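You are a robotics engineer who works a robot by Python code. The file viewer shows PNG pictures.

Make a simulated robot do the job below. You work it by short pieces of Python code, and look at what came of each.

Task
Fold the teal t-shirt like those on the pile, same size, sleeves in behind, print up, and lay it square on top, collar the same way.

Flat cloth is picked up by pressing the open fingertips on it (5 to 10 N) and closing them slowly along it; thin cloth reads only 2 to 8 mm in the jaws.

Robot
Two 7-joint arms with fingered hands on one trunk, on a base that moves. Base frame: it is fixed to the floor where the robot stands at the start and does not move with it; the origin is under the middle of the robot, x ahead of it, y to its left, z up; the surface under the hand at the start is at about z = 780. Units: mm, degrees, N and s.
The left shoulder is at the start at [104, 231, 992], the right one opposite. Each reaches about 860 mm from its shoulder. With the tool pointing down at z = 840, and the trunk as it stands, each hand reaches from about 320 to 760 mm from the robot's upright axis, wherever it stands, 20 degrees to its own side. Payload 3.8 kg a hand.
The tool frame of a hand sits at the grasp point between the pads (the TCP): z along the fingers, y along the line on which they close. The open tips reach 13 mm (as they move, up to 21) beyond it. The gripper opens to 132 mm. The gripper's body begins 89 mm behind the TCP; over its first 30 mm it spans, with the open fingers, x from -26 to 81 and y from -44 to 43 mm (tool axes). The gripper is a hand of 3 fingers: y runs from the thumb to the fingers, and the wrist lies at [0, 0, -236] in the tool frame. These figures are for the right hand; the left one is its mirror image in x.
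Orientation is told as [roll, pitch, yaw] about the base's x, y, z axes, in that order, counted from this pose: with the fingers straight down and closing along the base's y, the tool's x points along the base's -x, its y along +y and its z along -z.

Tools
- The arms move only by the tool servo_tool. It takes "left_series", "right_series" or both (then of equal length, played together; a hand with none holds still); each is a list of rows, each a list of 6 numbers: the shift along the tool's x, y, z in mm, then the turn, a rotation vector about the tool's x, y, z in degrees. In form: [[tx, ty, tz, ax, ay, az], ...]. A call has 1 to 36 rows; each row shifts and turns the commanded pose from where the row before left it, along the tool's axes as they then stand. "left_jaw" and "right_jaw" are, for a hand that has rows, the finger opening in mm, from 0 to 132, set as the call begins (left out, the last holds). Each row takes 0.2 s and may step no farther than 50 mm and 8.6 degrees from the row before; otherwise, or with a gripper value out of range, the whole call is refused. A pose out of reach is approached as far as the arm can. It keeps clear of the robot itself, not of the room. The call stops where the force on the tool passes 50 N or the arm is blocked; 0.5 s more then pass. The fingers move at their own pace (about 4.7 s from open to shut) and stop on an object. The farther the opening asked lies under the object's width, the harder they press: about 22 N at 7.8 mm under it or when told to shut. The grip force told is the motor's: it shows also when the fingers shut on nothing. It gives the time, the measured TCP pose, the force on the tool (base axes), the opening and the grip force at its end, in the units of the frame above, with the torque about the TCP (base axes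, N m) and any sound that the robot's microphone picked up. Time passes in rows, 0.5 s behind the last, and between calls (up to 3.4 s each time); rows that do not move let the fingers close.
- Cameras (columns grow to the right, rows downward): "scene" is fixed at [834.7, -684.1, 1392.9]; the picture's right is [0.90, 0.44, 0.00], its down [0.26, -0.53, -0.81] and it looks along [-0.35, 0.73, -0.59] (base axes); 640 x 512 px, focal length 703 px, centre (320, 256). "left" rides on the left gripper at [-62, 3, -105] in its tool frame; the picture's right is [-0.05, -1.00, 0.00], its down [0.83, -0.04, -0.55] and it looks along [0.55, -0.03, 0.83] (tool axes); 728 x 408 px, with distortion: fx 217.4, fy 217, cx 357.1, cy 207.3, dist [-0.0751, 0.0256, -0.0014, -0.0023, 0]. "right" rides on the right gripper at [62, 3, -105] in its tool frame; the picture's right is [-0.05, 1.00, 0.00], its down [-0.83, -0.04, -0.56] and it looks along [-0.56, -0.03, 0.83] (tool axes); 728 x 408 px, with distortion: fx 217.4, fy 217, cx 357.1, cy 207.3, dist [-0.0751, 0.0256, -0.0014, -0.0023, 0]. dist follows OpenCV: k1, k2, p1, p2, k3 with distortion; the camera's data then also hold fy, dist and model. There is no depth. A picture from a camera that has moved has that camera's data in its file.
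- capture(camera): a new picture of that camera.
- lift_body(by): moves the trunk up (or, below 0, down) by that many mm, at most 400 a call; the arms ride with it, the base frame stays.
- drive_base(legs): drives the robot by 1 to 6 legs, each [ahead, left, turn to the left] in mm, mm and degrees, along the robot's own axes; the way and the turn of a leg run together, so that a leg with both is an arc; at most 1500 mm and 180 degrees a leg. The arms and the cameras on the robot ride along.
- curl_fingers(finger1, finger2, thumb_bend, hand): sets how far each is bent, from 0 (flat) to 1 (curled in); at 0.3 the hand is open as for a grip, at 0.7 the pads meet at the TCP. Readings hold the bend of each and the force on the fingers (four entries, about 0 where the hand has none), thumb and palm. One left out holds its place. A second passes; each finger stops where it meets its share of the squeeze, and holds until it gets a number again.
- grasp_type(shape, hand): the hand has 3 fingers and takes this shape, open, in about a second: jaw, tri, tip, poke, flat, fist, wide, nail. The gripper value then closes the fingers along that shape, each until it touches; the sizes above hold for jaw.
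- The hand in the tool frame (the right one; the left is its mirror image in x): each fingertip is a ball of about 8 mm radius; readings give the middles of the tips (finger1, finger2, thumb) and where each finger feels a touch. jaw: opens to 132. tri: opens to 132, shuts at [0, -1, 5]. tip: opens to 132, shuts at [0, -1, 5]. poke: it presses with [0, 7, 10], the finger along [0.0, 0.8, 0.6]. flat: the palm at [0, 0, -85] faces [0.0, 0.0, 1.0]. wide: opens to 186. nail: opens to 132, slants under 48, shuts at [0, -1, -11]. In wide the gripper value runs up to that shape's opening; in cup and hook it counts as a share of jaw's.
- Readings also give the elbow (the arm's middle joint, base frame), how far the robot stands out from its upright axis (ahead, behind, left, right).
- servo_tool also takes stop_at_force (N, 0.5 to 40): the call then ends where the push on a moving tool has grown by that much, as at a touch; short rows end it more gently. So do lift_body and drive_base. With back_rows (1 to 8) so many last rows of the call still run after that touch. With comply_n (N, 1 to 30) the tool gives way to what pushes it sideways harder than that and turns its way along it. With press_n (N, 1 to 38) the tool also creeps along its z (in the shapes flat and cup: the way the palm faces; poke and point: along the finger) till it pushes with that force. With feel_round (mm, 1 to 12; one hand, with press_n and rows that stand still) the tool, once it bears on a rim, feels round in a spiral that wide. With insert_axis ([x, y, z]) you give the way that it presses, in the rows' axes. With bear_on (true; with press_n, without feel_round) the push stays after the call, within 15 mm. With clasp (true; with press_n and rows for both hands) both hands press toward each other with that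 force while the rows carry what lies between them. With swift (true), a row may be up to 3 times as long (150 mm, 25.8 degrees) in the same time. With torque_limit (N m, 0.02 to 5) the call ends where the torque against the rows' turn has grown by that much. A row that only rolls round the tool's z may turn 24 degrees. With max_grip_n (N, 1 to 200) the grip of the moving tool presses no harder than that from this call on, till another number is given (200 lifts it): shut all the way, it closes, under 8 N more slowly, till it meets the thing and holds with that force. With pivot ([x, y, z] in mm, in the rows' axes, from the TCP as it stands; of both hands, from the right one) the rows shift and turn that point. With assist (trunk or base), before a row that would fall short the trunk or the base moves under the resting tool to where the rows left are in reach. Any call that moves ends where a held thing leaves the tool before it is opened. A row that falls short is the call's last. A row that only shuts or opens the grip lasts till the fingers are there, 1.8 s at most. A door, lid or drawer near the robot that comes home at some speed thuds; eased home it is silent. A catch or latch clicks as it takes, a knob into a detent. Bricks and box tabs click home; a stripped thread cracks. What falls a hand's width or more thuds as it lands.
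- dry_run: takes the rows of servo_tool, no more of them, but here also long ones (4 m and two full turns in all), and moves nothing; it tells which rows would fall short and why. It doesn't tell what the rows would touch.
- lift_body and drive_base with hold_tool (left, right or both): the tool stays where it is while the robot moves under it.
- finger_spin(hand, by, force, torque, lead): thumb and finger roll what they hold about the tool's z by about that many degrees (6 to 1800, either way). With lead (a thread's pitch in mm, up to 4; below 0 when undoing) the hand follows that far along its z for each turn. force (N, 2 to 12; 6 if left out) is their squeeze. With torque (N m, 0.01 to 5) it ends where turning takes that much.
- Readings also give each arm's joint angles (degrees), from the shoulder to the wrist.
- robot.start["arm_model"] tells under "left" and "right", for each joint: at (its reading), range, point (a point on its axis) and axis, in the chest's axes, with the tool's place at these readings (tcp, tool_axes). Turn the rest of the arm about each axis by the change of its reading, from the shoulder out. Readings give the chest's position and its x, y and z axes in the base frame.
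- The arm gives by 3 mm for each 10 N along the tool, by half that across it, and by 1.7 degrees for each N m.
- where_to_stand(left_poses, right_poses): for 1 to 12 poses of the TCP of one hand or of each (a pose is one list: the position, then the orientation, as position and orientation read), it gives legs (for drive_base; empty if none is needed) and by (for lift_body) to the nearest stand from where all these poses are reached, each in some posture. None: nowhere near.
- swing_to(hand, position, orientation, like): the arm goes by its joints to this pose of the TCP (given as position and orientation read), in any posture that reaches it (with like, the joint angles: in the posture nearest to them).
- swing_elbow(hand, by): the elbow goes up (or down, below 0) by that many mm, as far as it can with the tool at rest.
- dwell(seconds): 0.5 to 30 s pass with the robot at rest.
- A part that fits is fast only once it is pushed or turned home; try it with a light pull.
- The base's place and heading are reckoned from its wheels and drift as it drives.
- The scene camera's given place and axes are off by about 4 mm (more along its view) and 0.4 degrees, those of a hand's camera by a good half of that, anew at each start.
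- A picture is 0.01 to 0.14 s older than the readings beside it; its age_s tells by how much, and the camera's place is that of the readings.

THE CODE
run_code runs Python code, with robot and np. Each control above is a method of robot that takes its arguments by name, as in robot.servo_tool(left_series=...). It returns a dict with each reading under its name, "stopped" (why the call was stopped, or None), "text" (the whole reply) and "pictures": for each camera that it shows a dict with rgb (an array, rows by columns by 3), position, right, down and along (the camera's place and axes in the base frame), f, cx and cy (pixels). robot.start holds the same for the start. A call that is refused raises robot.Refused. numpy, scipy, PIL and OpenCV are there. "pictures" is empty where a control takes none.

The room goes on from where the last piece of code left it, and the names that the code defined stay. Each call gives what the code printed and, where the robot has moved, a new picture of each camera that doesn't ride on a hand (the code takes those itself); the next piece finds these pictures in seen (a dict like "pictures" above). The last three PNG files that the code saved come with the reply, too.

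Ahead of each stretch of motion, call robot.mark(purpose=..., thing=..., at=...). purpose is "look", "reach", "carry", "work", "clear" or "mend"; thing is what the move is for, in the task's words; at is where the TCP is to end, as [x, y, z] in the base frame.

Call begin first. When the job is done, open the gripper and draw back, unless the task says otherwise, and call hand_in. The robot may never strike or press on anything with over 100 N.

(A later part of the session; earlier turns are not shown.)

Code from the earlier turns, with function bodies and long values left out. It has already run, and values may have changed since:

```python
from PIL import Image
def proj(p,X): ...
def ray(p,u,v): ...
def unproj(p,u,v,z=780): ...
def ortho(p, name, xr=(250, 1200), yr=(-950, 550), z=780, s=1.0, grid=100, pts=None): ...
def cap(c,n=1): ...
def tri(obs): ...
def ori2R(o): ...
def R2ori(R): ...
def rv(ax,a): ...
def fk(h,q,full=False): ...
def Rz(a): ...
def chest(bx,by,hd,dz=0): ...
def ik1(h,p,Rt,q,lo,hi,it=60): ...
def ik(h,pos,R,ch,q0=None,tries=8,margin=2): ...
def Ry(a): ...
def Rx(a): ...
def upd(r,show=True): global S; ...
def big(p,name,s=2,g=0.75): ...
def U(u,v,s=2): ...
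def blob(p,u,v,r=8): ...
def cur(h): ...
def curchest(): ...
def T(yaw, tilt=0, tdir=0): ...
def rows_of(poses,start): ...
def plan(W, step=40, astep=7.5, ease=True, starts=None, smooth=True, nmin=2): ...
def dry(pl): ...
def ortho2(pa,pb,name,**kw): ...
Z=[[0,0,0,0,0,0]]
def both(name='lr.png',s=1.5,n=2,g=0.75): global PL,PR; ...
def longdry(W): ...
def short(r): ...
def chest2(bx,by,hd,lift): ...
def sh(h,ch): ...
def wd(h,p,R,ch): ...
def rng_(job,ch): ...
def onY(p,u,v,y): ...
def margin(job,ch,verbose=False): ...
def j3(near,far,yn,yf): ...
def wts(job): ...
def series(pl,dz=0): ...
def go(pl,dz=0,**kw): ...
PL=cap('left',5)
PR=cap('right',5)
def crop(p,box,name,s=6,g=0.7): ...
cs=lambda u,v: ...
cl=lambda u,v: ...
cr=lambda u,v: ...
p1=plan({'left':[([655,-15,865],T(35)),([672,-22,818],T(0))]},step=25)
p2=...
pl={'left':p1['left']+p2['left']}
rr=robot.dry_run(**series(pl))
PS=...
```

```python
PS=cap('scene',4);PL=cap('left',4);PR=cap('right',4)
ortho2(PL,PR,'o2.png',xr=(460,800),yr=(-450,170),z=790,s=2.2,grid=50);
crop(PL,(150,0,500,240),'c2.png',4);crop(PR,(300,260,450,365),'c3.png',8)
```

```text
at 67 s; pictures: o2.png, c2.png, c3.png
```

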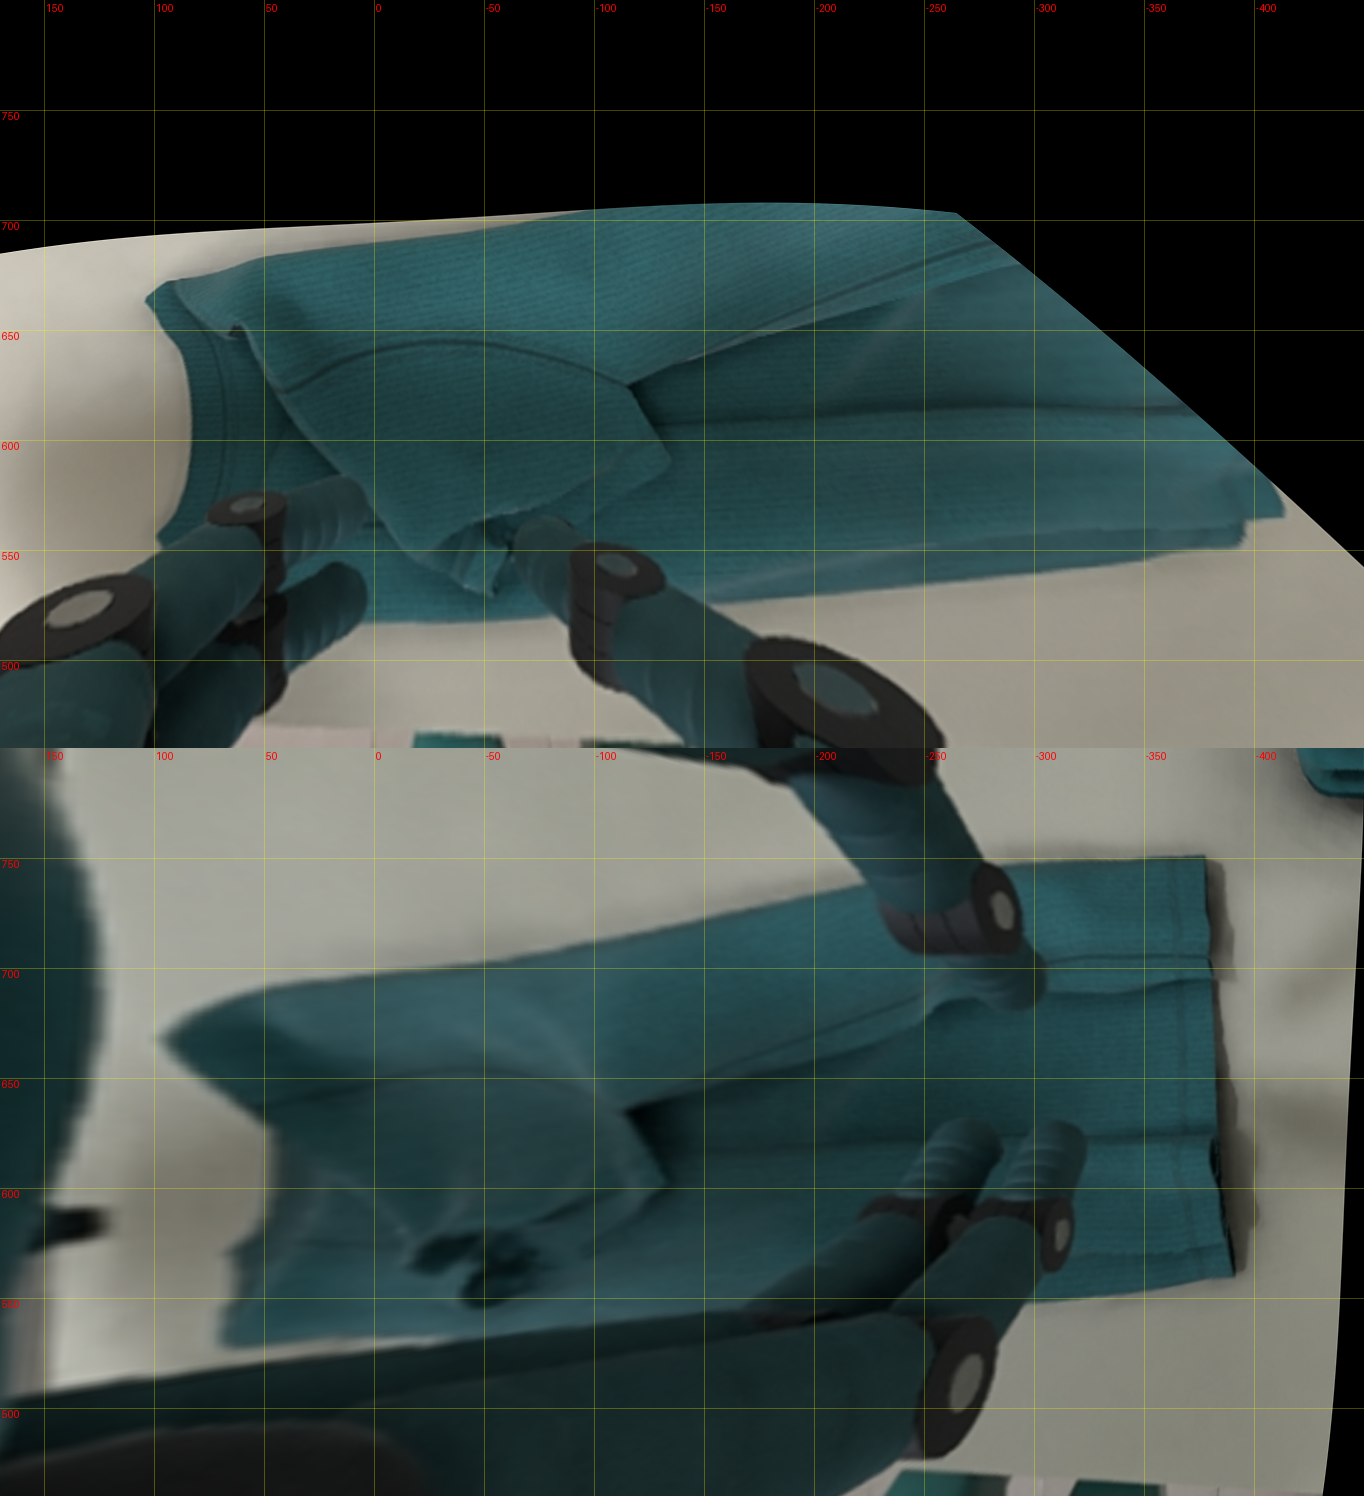

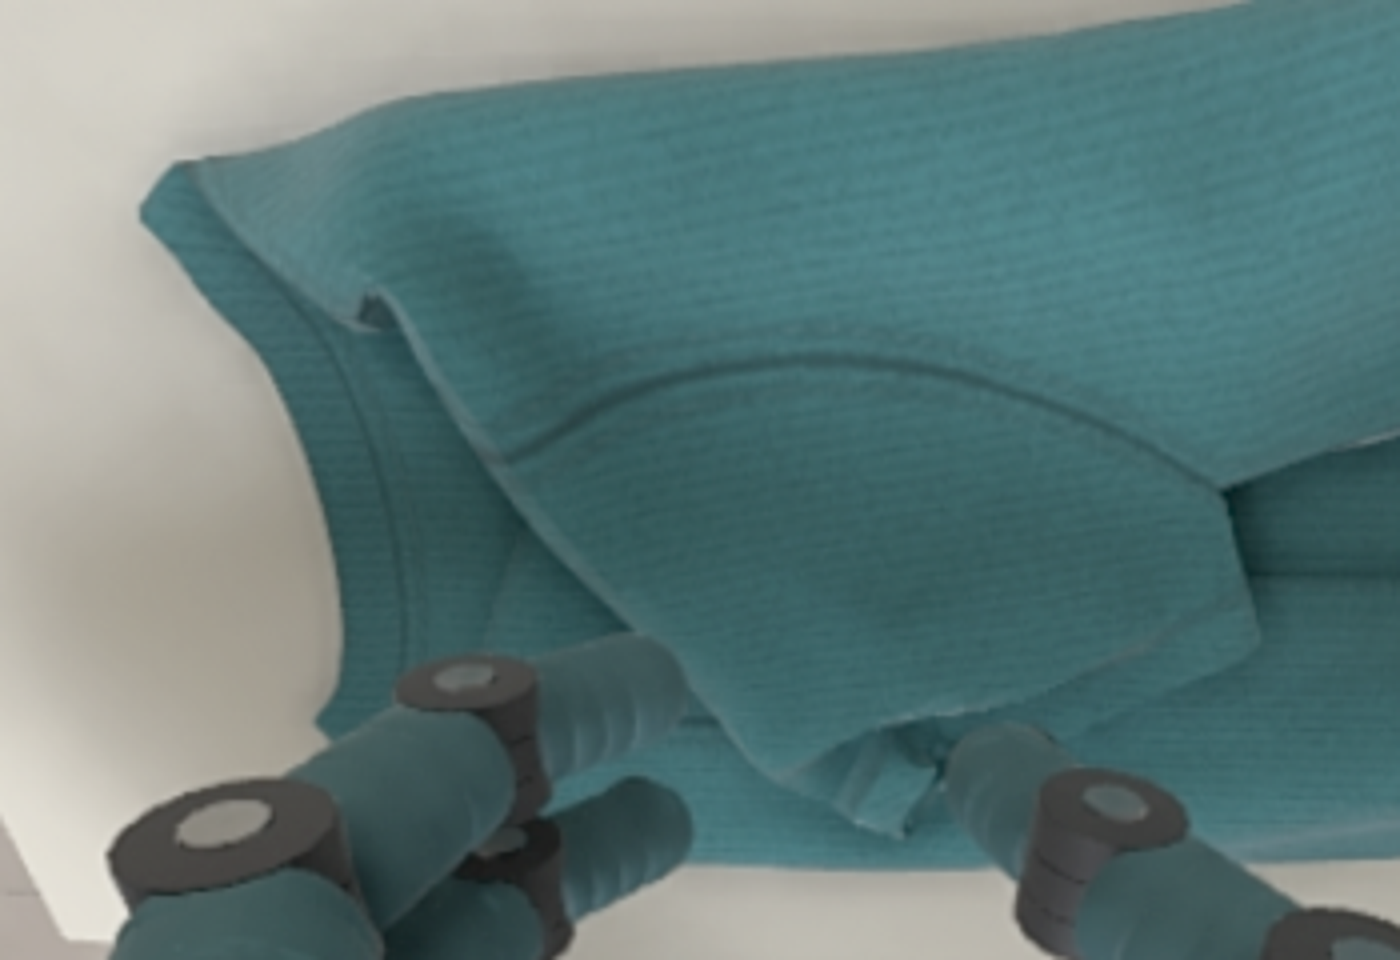

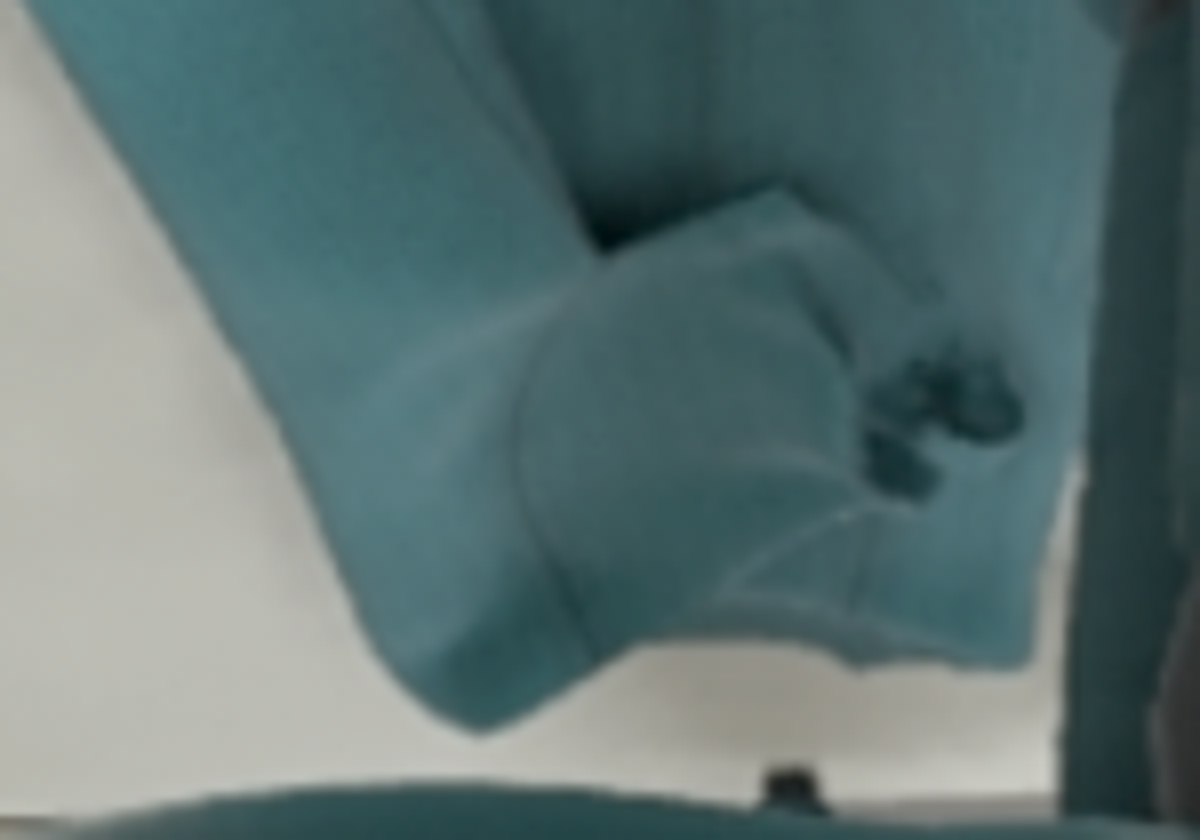

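```python
robot.mark(purpose='mend',thing='teal t-shirt sleeve',at=[556,-46,807])
pl=plan({'left':[([558,-44,845],T(0))]},step=25,ease=False)
rr=robot.dry_run(**series(pl)); print(len(pl['left']),short(rr))
PLa=PL
if 'every row' in rr['text']:
    go(pl,left_jaw=44)
    PL=cap('left',4); crop(PL,(230,60,500,260),'c2.png',5); crop(PLa,(230,60,500,260),'c1.png',5)
    ortho(PL,'o.png',xr=(490,660),yr=(-150,50),z=803,s=5,grid=25)
```

```text
3 every row is in reach
t 67.9 stopped None base [189.3, -149.5, -0.3] chest [243.2, -149.1, 1013.8]
  left [558.2, -44.0, 844.2] [-0.2, -0.1, -0.1] F [0.1, -0.1, 0.3] w 44.3 g 0.0 q [112.2, 61.9, -59.8, 132.8, -79.5, 96.9, 7.3]
  right [650.4, -340.2, 885.2] [0.1, 0.1, 90.0] F [-0.3, 0.0, -0.1] w 27.9 g 0.2 q [110.0, 73.3, -54.9, 116.1, -78.0, 102.5, 70.3]
at 68 s; pictures: scene, c2.png, c1.png, o.png
```

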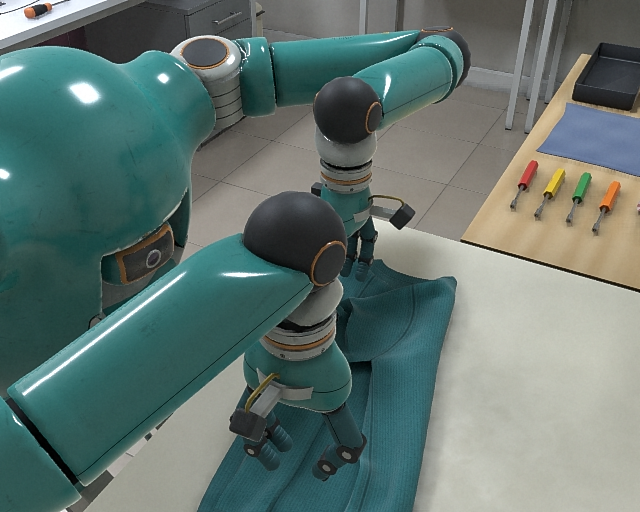

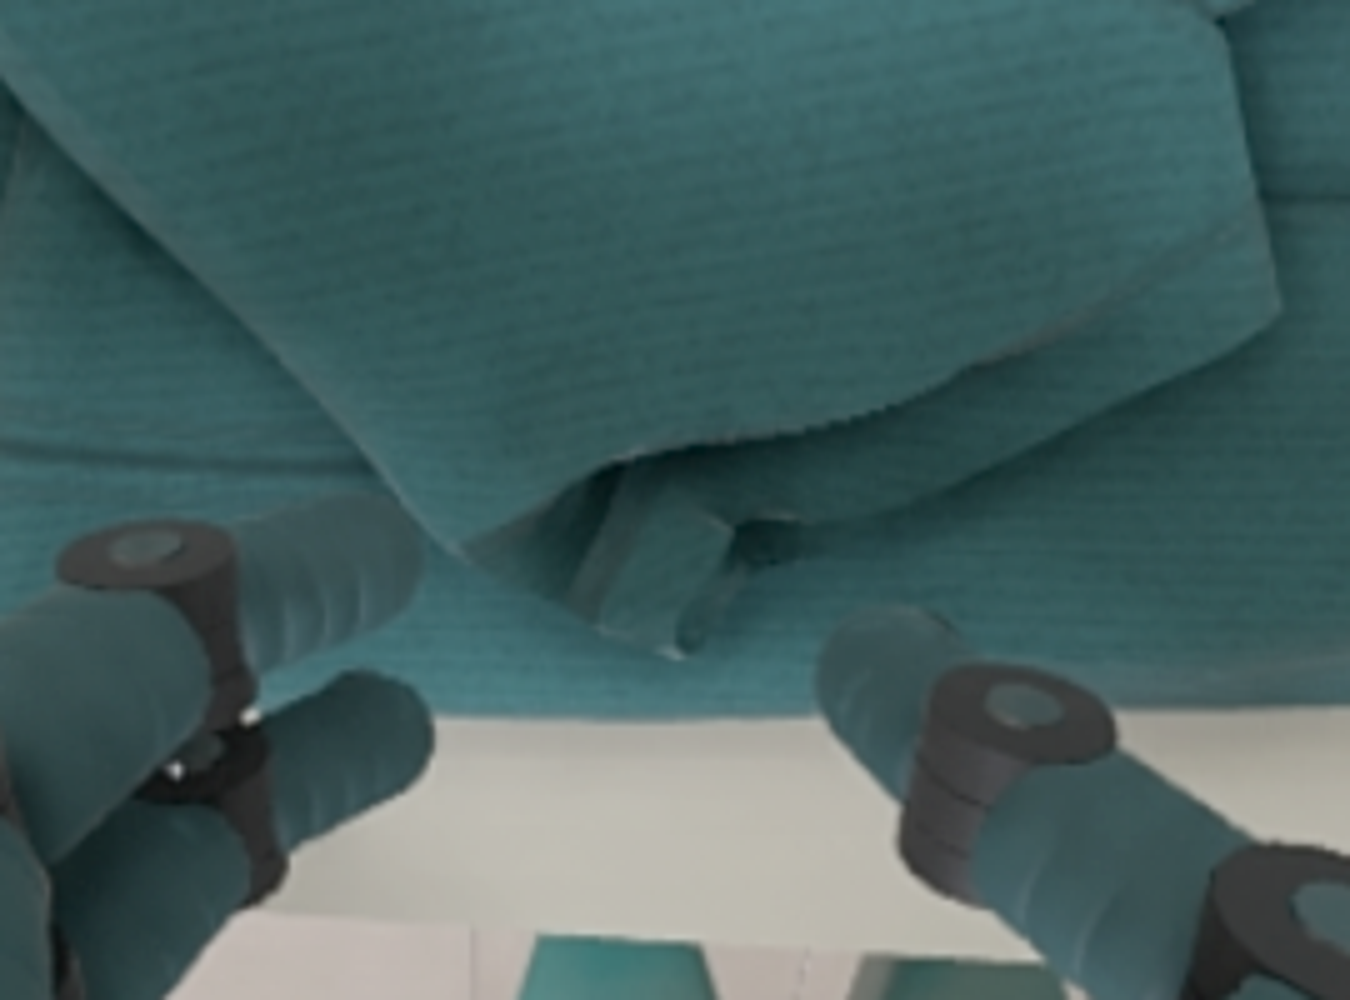

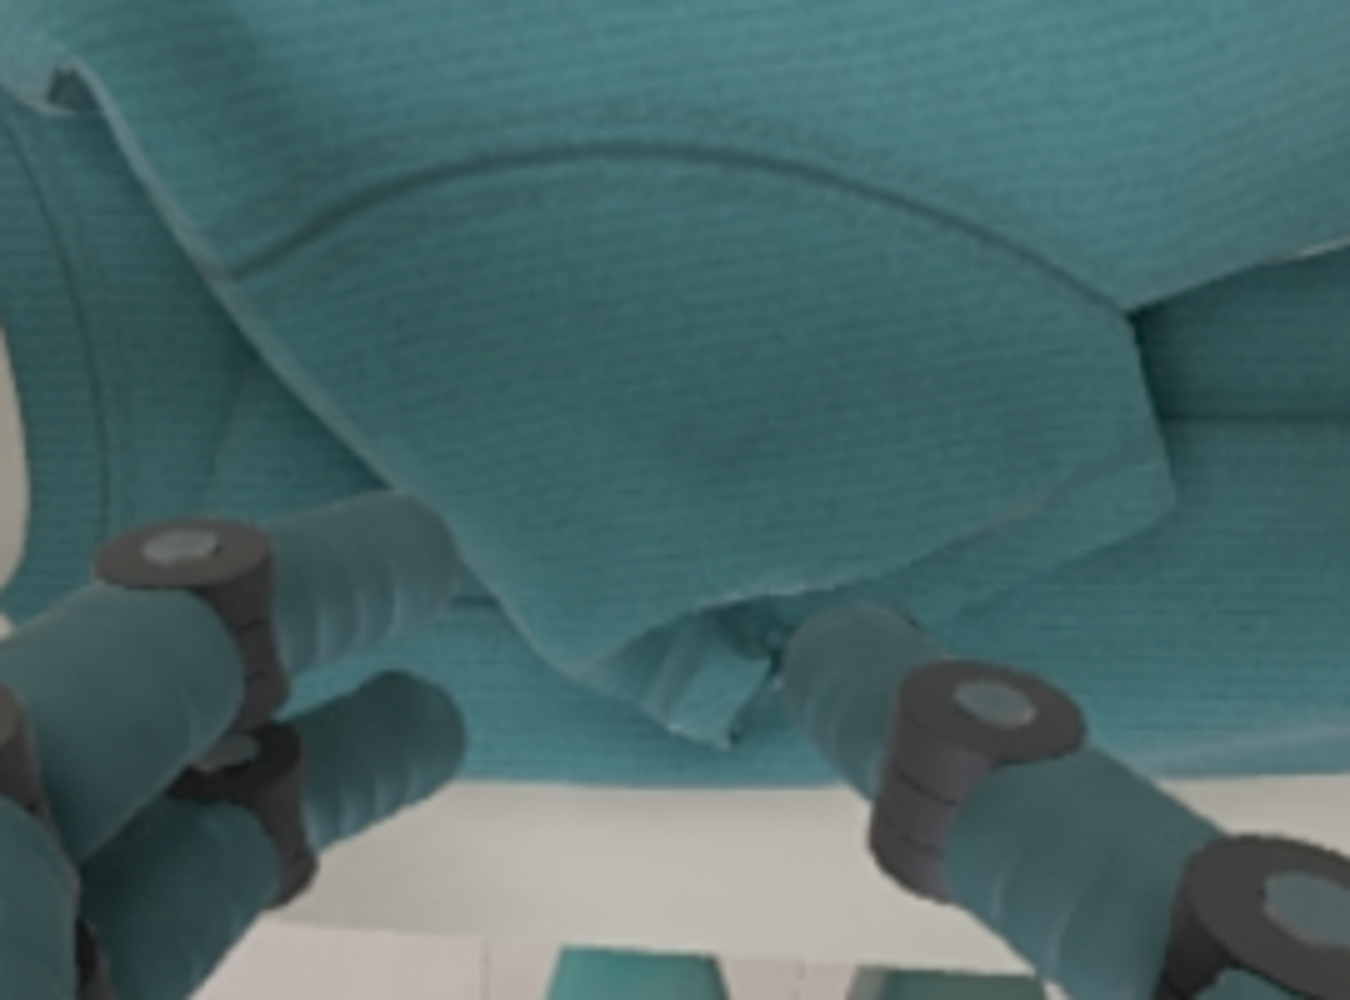

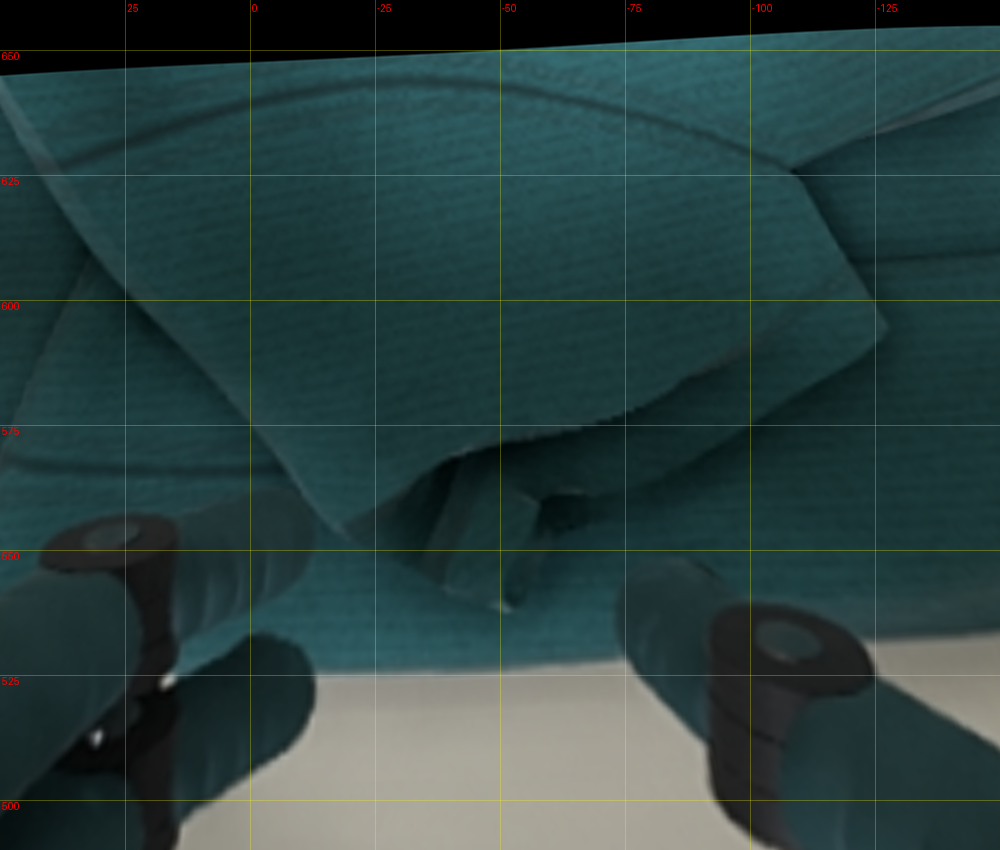

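```python
PR=cap('right',4); crop(PR,(350,280,450,360),'c3.png',12)
c5=lambda u,v:(230+(u+.5)/5-.5,60+(v+.5)/5-.5)
for n,a,b in [('armpit2',(1215,22),(600,255)),('cuffcorner',(1280,312),(775,188)),('tip',(685,657),(1020,420)),('upper',(455,550),(868,505)),('ridge',(640,452),(855,420)),('roll',(735,525),(925,380))]:
    print(n,tri([(PL,*c5(*a)),(PR,*cr(*b))]))
```

```text
armpit2 (array([ 630.7, -114.1,  789.7]), [4.6, 4.6])
cuffcorner (array([ 597.9, -133.5,  791.6]), [5.5, 5.5])
tip (array([541.5, -52.9, 795.6]), [6.7, 6.7])
upper (array([564.8, -18. , 796.3]), [12.4, 12.4])
ridge (array([573. , -44.2, 787.9]), [7.5, 7.5])
roll (array([560.9, -59.5, 788.4]), [6.3, 6.3])
at 68 s; pictures: c3.png
```

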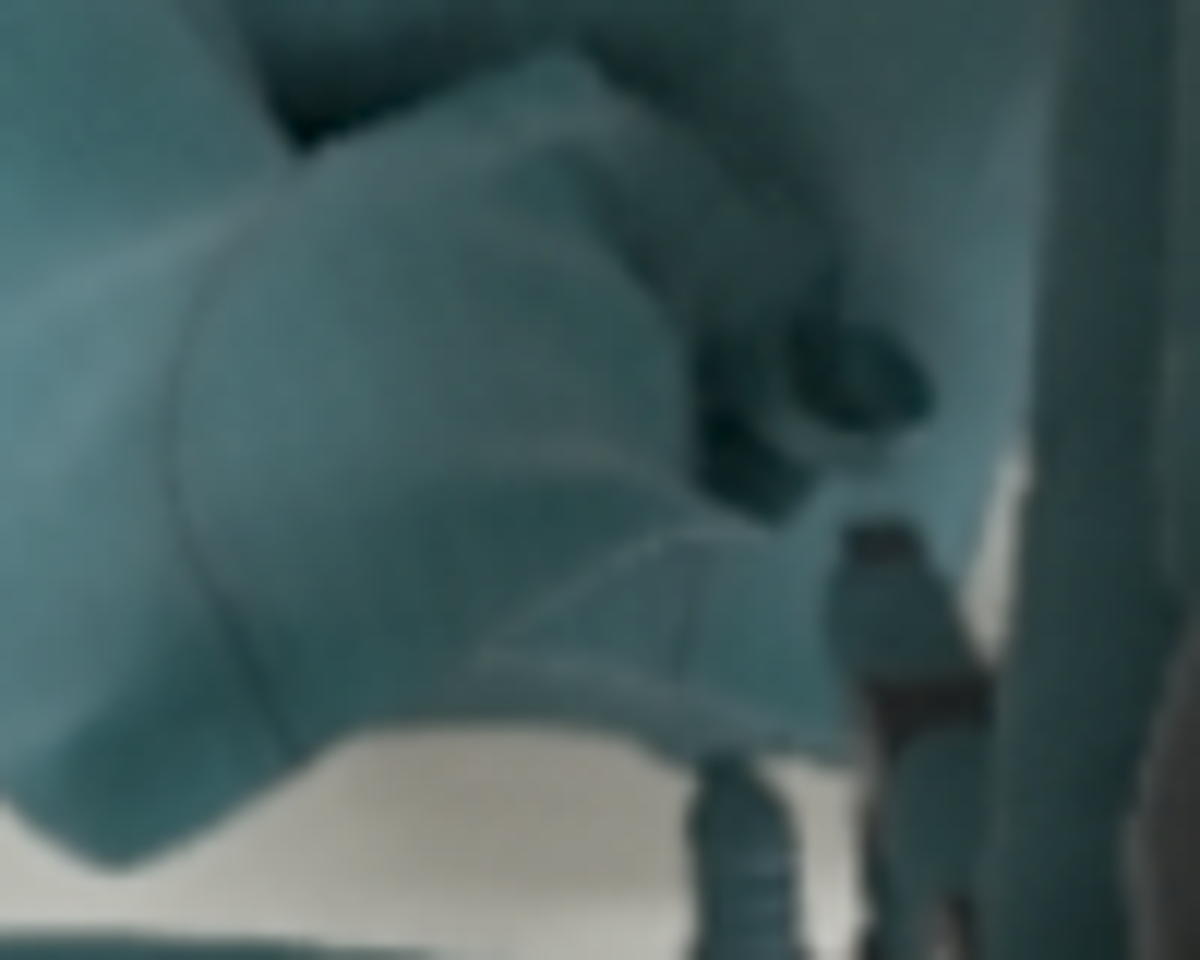

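```python
pl=plan({'left':[([555,-43,805],T(0))]},step=14,ease=False)
go(pl)
Pa=cap('left',2)
upd(robot.servo_tool(left_series=Z*9,left_jaw=0))
Pb=cap('left',2)
crop(Pa,(230,60,500,260),'c1.png',4); crop(Pb,(230,60,500,260),'c2.png',4)
PR=cap('right',3); crop(PR,(350,280,450,360),'c3.png',10)
```

```text
t 68.9 stopped None base [189.3, -149.5, -0.3] chest [243.2, -149.0, 1013.8]
  left [555.0, -42.5, 804.5] [-0.2, 0.0, -0.1] F [-0.1, -0.3, 0.1] w 44.3 g 0.1 q [107.4, 61.3, -62.7, 134.6, -86.2, 94.6, 7.7]
  right [650.4, -340.1, 885.1] [0.1, 0.1, 90.0] F [-0.2, 0.1, -0.1] w 27.9 g 0.0 q [110.0, 73.3, -54.9, 116.1, -78.0, 102.5, 70.3]
t 73.1 stopped None base [189.3, -149.5, -0.3] chest [243.1, -149.0, 1013.8]
  left [555.0, -42.5, 805.0] [-0.2, 0.0, 0.0] F [0.0, 0.1, 0.9] w 0.0 g 22.2 q [107.4, 61.4, -62.7, 134.6, -86.1, 94.6, 7.7]
  right [650.3, -340.1, 885.2] [0.1, 0.1, 90.0] F [-0.1, 0.0, 0.0] w 27.9 g 0.0 q [110.0, 73.3, -54.9, 116.1, -78.0, 102.5, 70.3]
at 73 s; pictures: scene, c1.png, c2.png, c3.png
```

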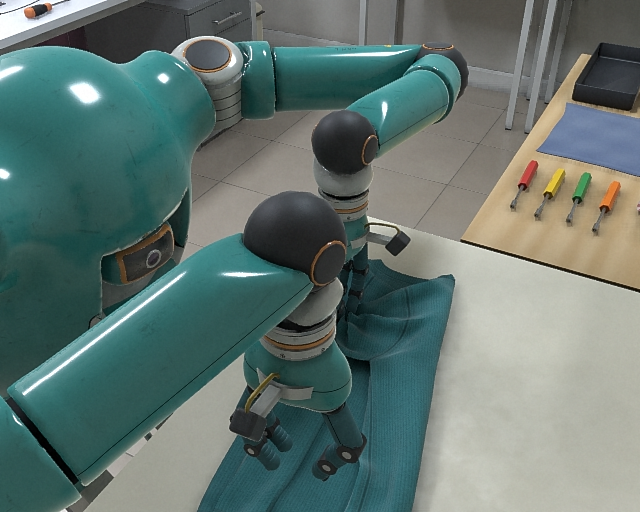

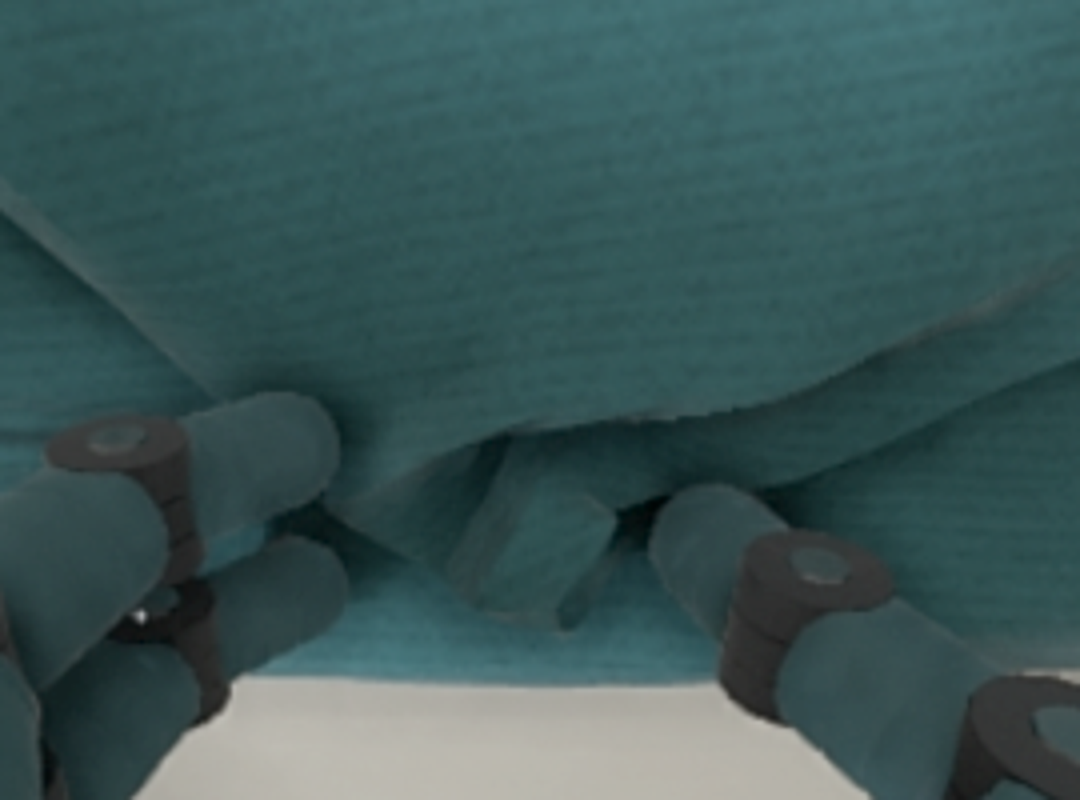

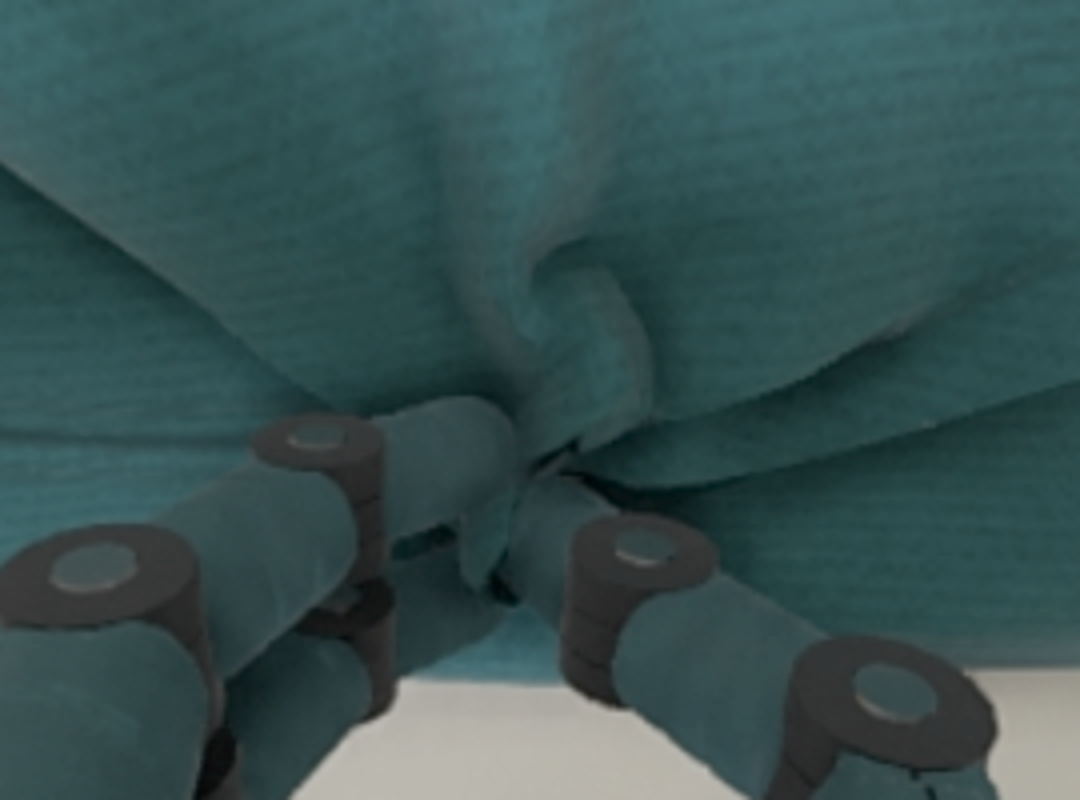

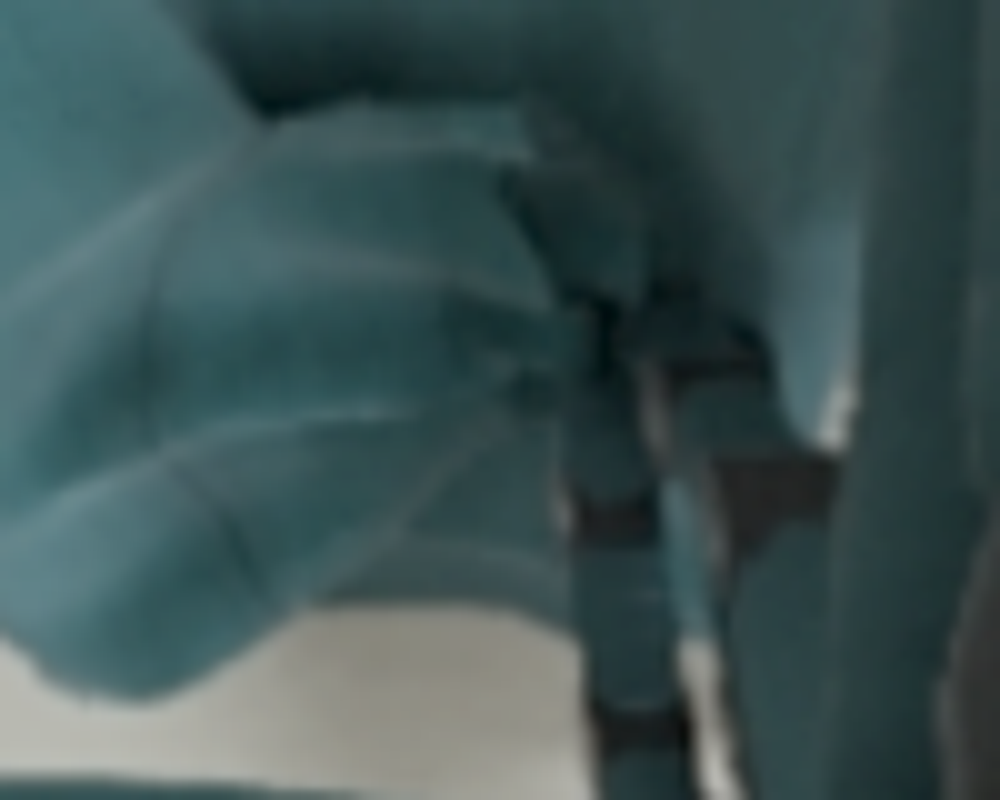

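```python
robot.mark(purpose='mend',thing='teal t-shirt sleeve',at=[740,-22,900])
pl=plan({'left':[([568,-41,835],T(0)),([605,-36,880],T(0)),([670,-29,908],T(0)),([742,-22,900],T(0))]},step=22)
rr=robot.dry_run(**series(pl)); print(len(pl['left']),short(rr))
if 'every row' in rr['text']:
    go(pl)
    both(s=2)
    PS=cap('scene',2); ortho(PS,'o.png',xr=(480,830),yr=(-450,170),z=787,s=2,grid=50);
```

```text
13 every row is in reach
t 76.1 stopped None base [189.3, -149.5, -0.3] chest [243.3, -149.1, 1013.2]
  left [742.5, -23.1, 900.1] [0.3, -0.3, -0.1] F [-0.2, 0.1, 0.1] w 0.0 g 22.2 q [120.6, 57.1, -64.5, 90.8, -82.5, 102.7, -27.7]
  right [650.4, -340.1, 885.1] [0.1, 0.1, 90.0] F [-0.2, 0.2, -0.3] w 27.9 g 0.0 q [110.1, 73.3, -54.9, 116.1, -78.0, 102.5, 70.3]
at 76 s; pictures: scene, lr.png, o.png
```

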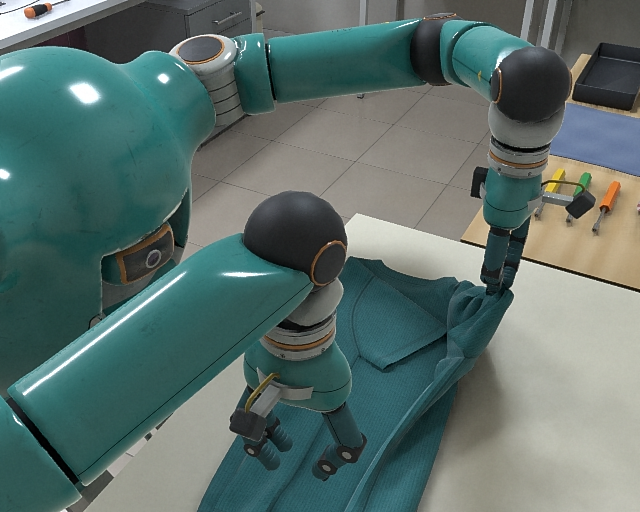

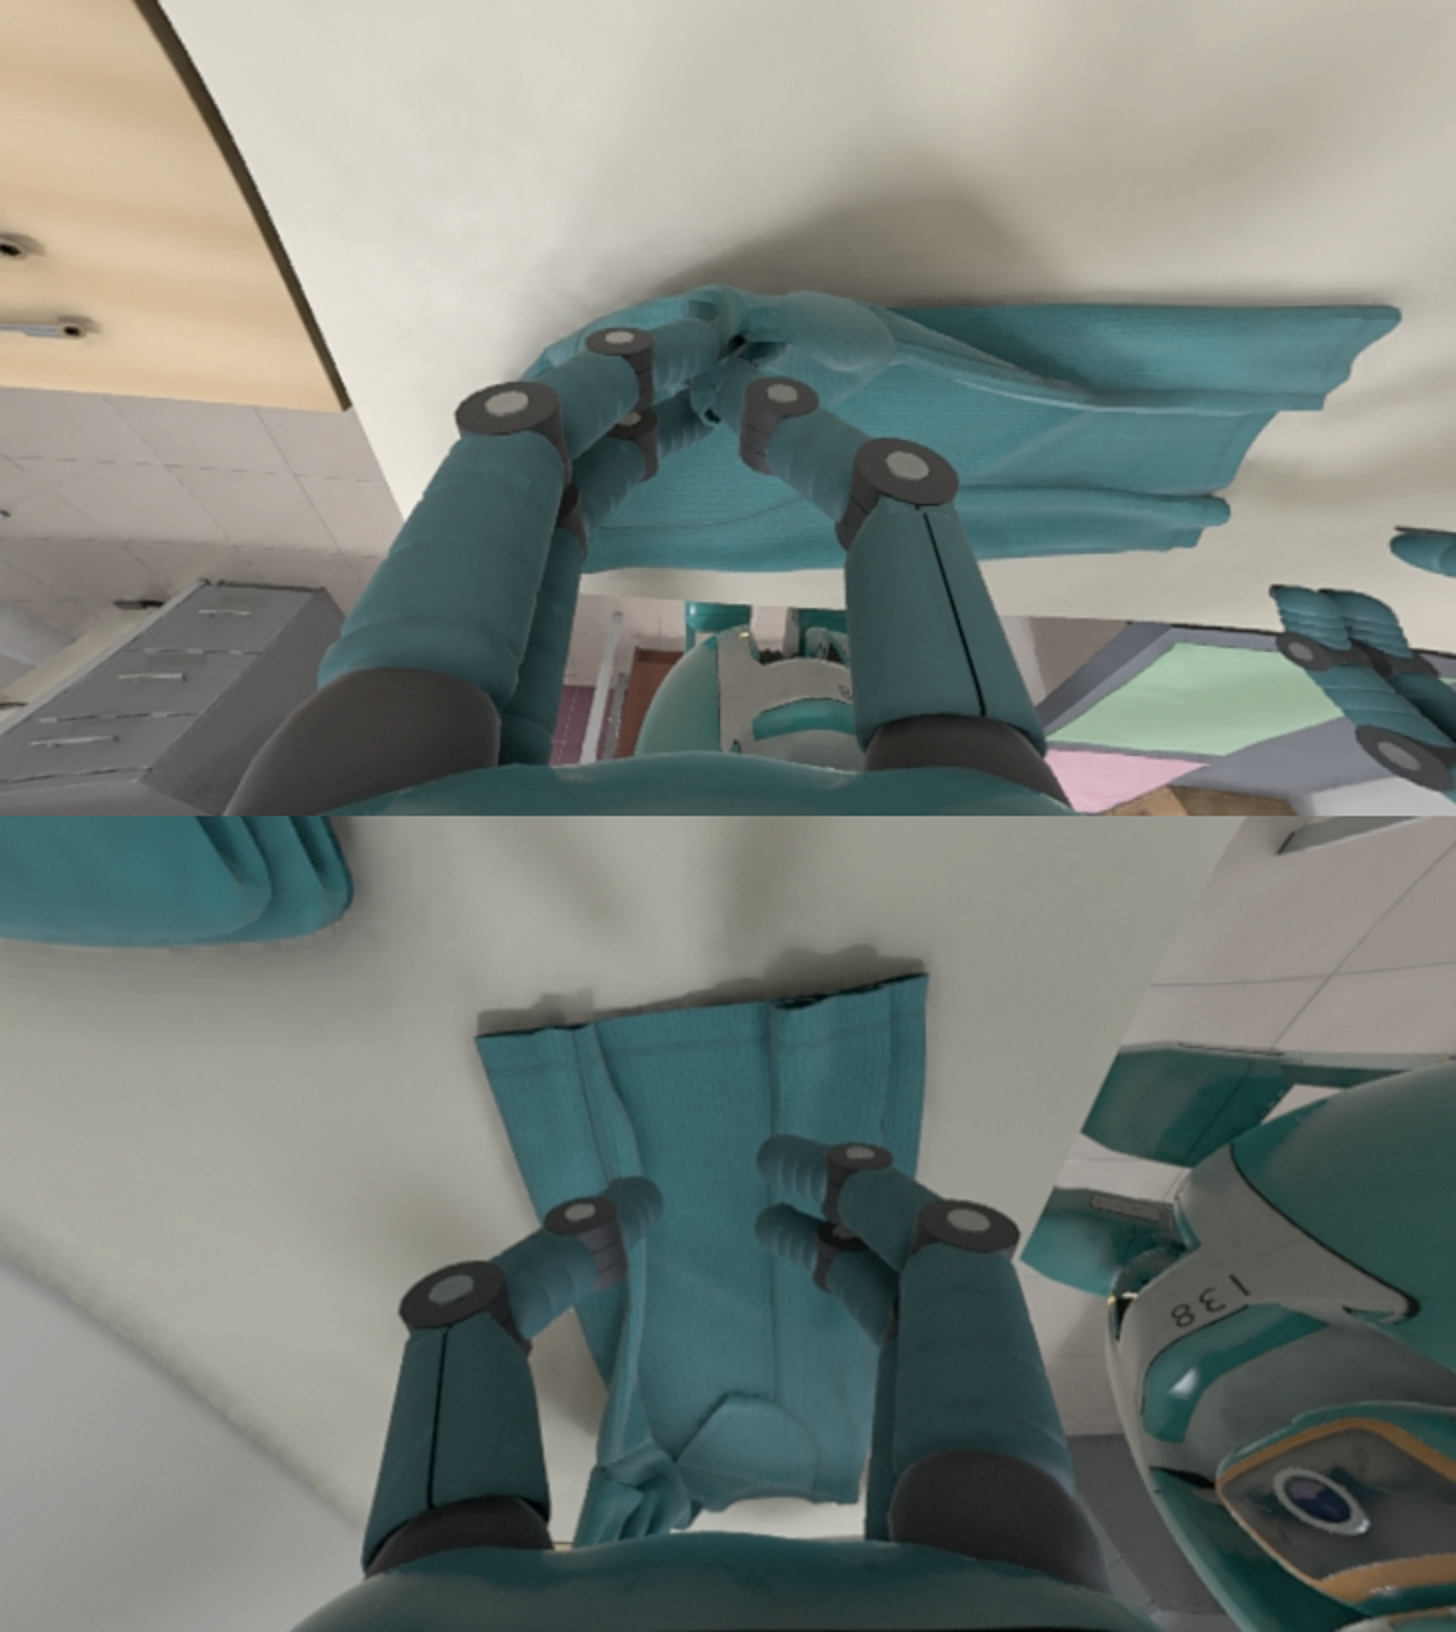

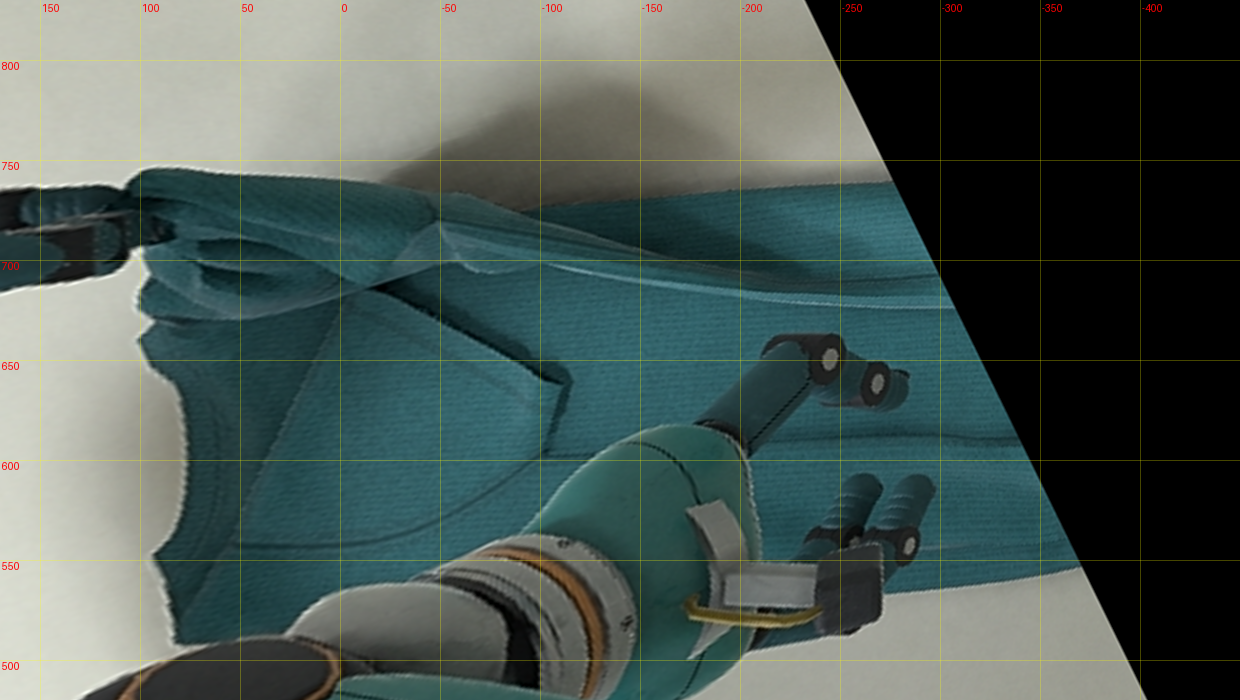

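```python
pl=plan({'left':[([768,-5,882],T(0)),([785,8,858],T(0))]},step=16,ease=False)
go(pl)
both(s=2)
PS=cap('scene',2); ortho(PS,'o.png',xr=(480,830),yr=(-450,170),z=787,s=2,grid=50);
```

```text
t 77.5 stopped None base [189.3, -149.5, -0.3] chest [243.4, -149.1, 1013.2]
  left [783.8, 8.4, 857.6] [0.0, 0.0, -0.1] F [-0.1, 0.1, -0.1] w 0.0 g 22.1 q [116.4, 57.0, -66.2, 82.7, -86.7, 99.0, -37.5]
  right [650.4, -340.1, 885.1] [0.1, 0.1, 90.0] F [-0.3, 0.0, -0.3] w 27.9 g 0.1 q [110.1, 73.3, -54.9, 116.1, -78.0, 102.5, 70.3]
at 78 s; pictures: scene, lr.png, o.png
```

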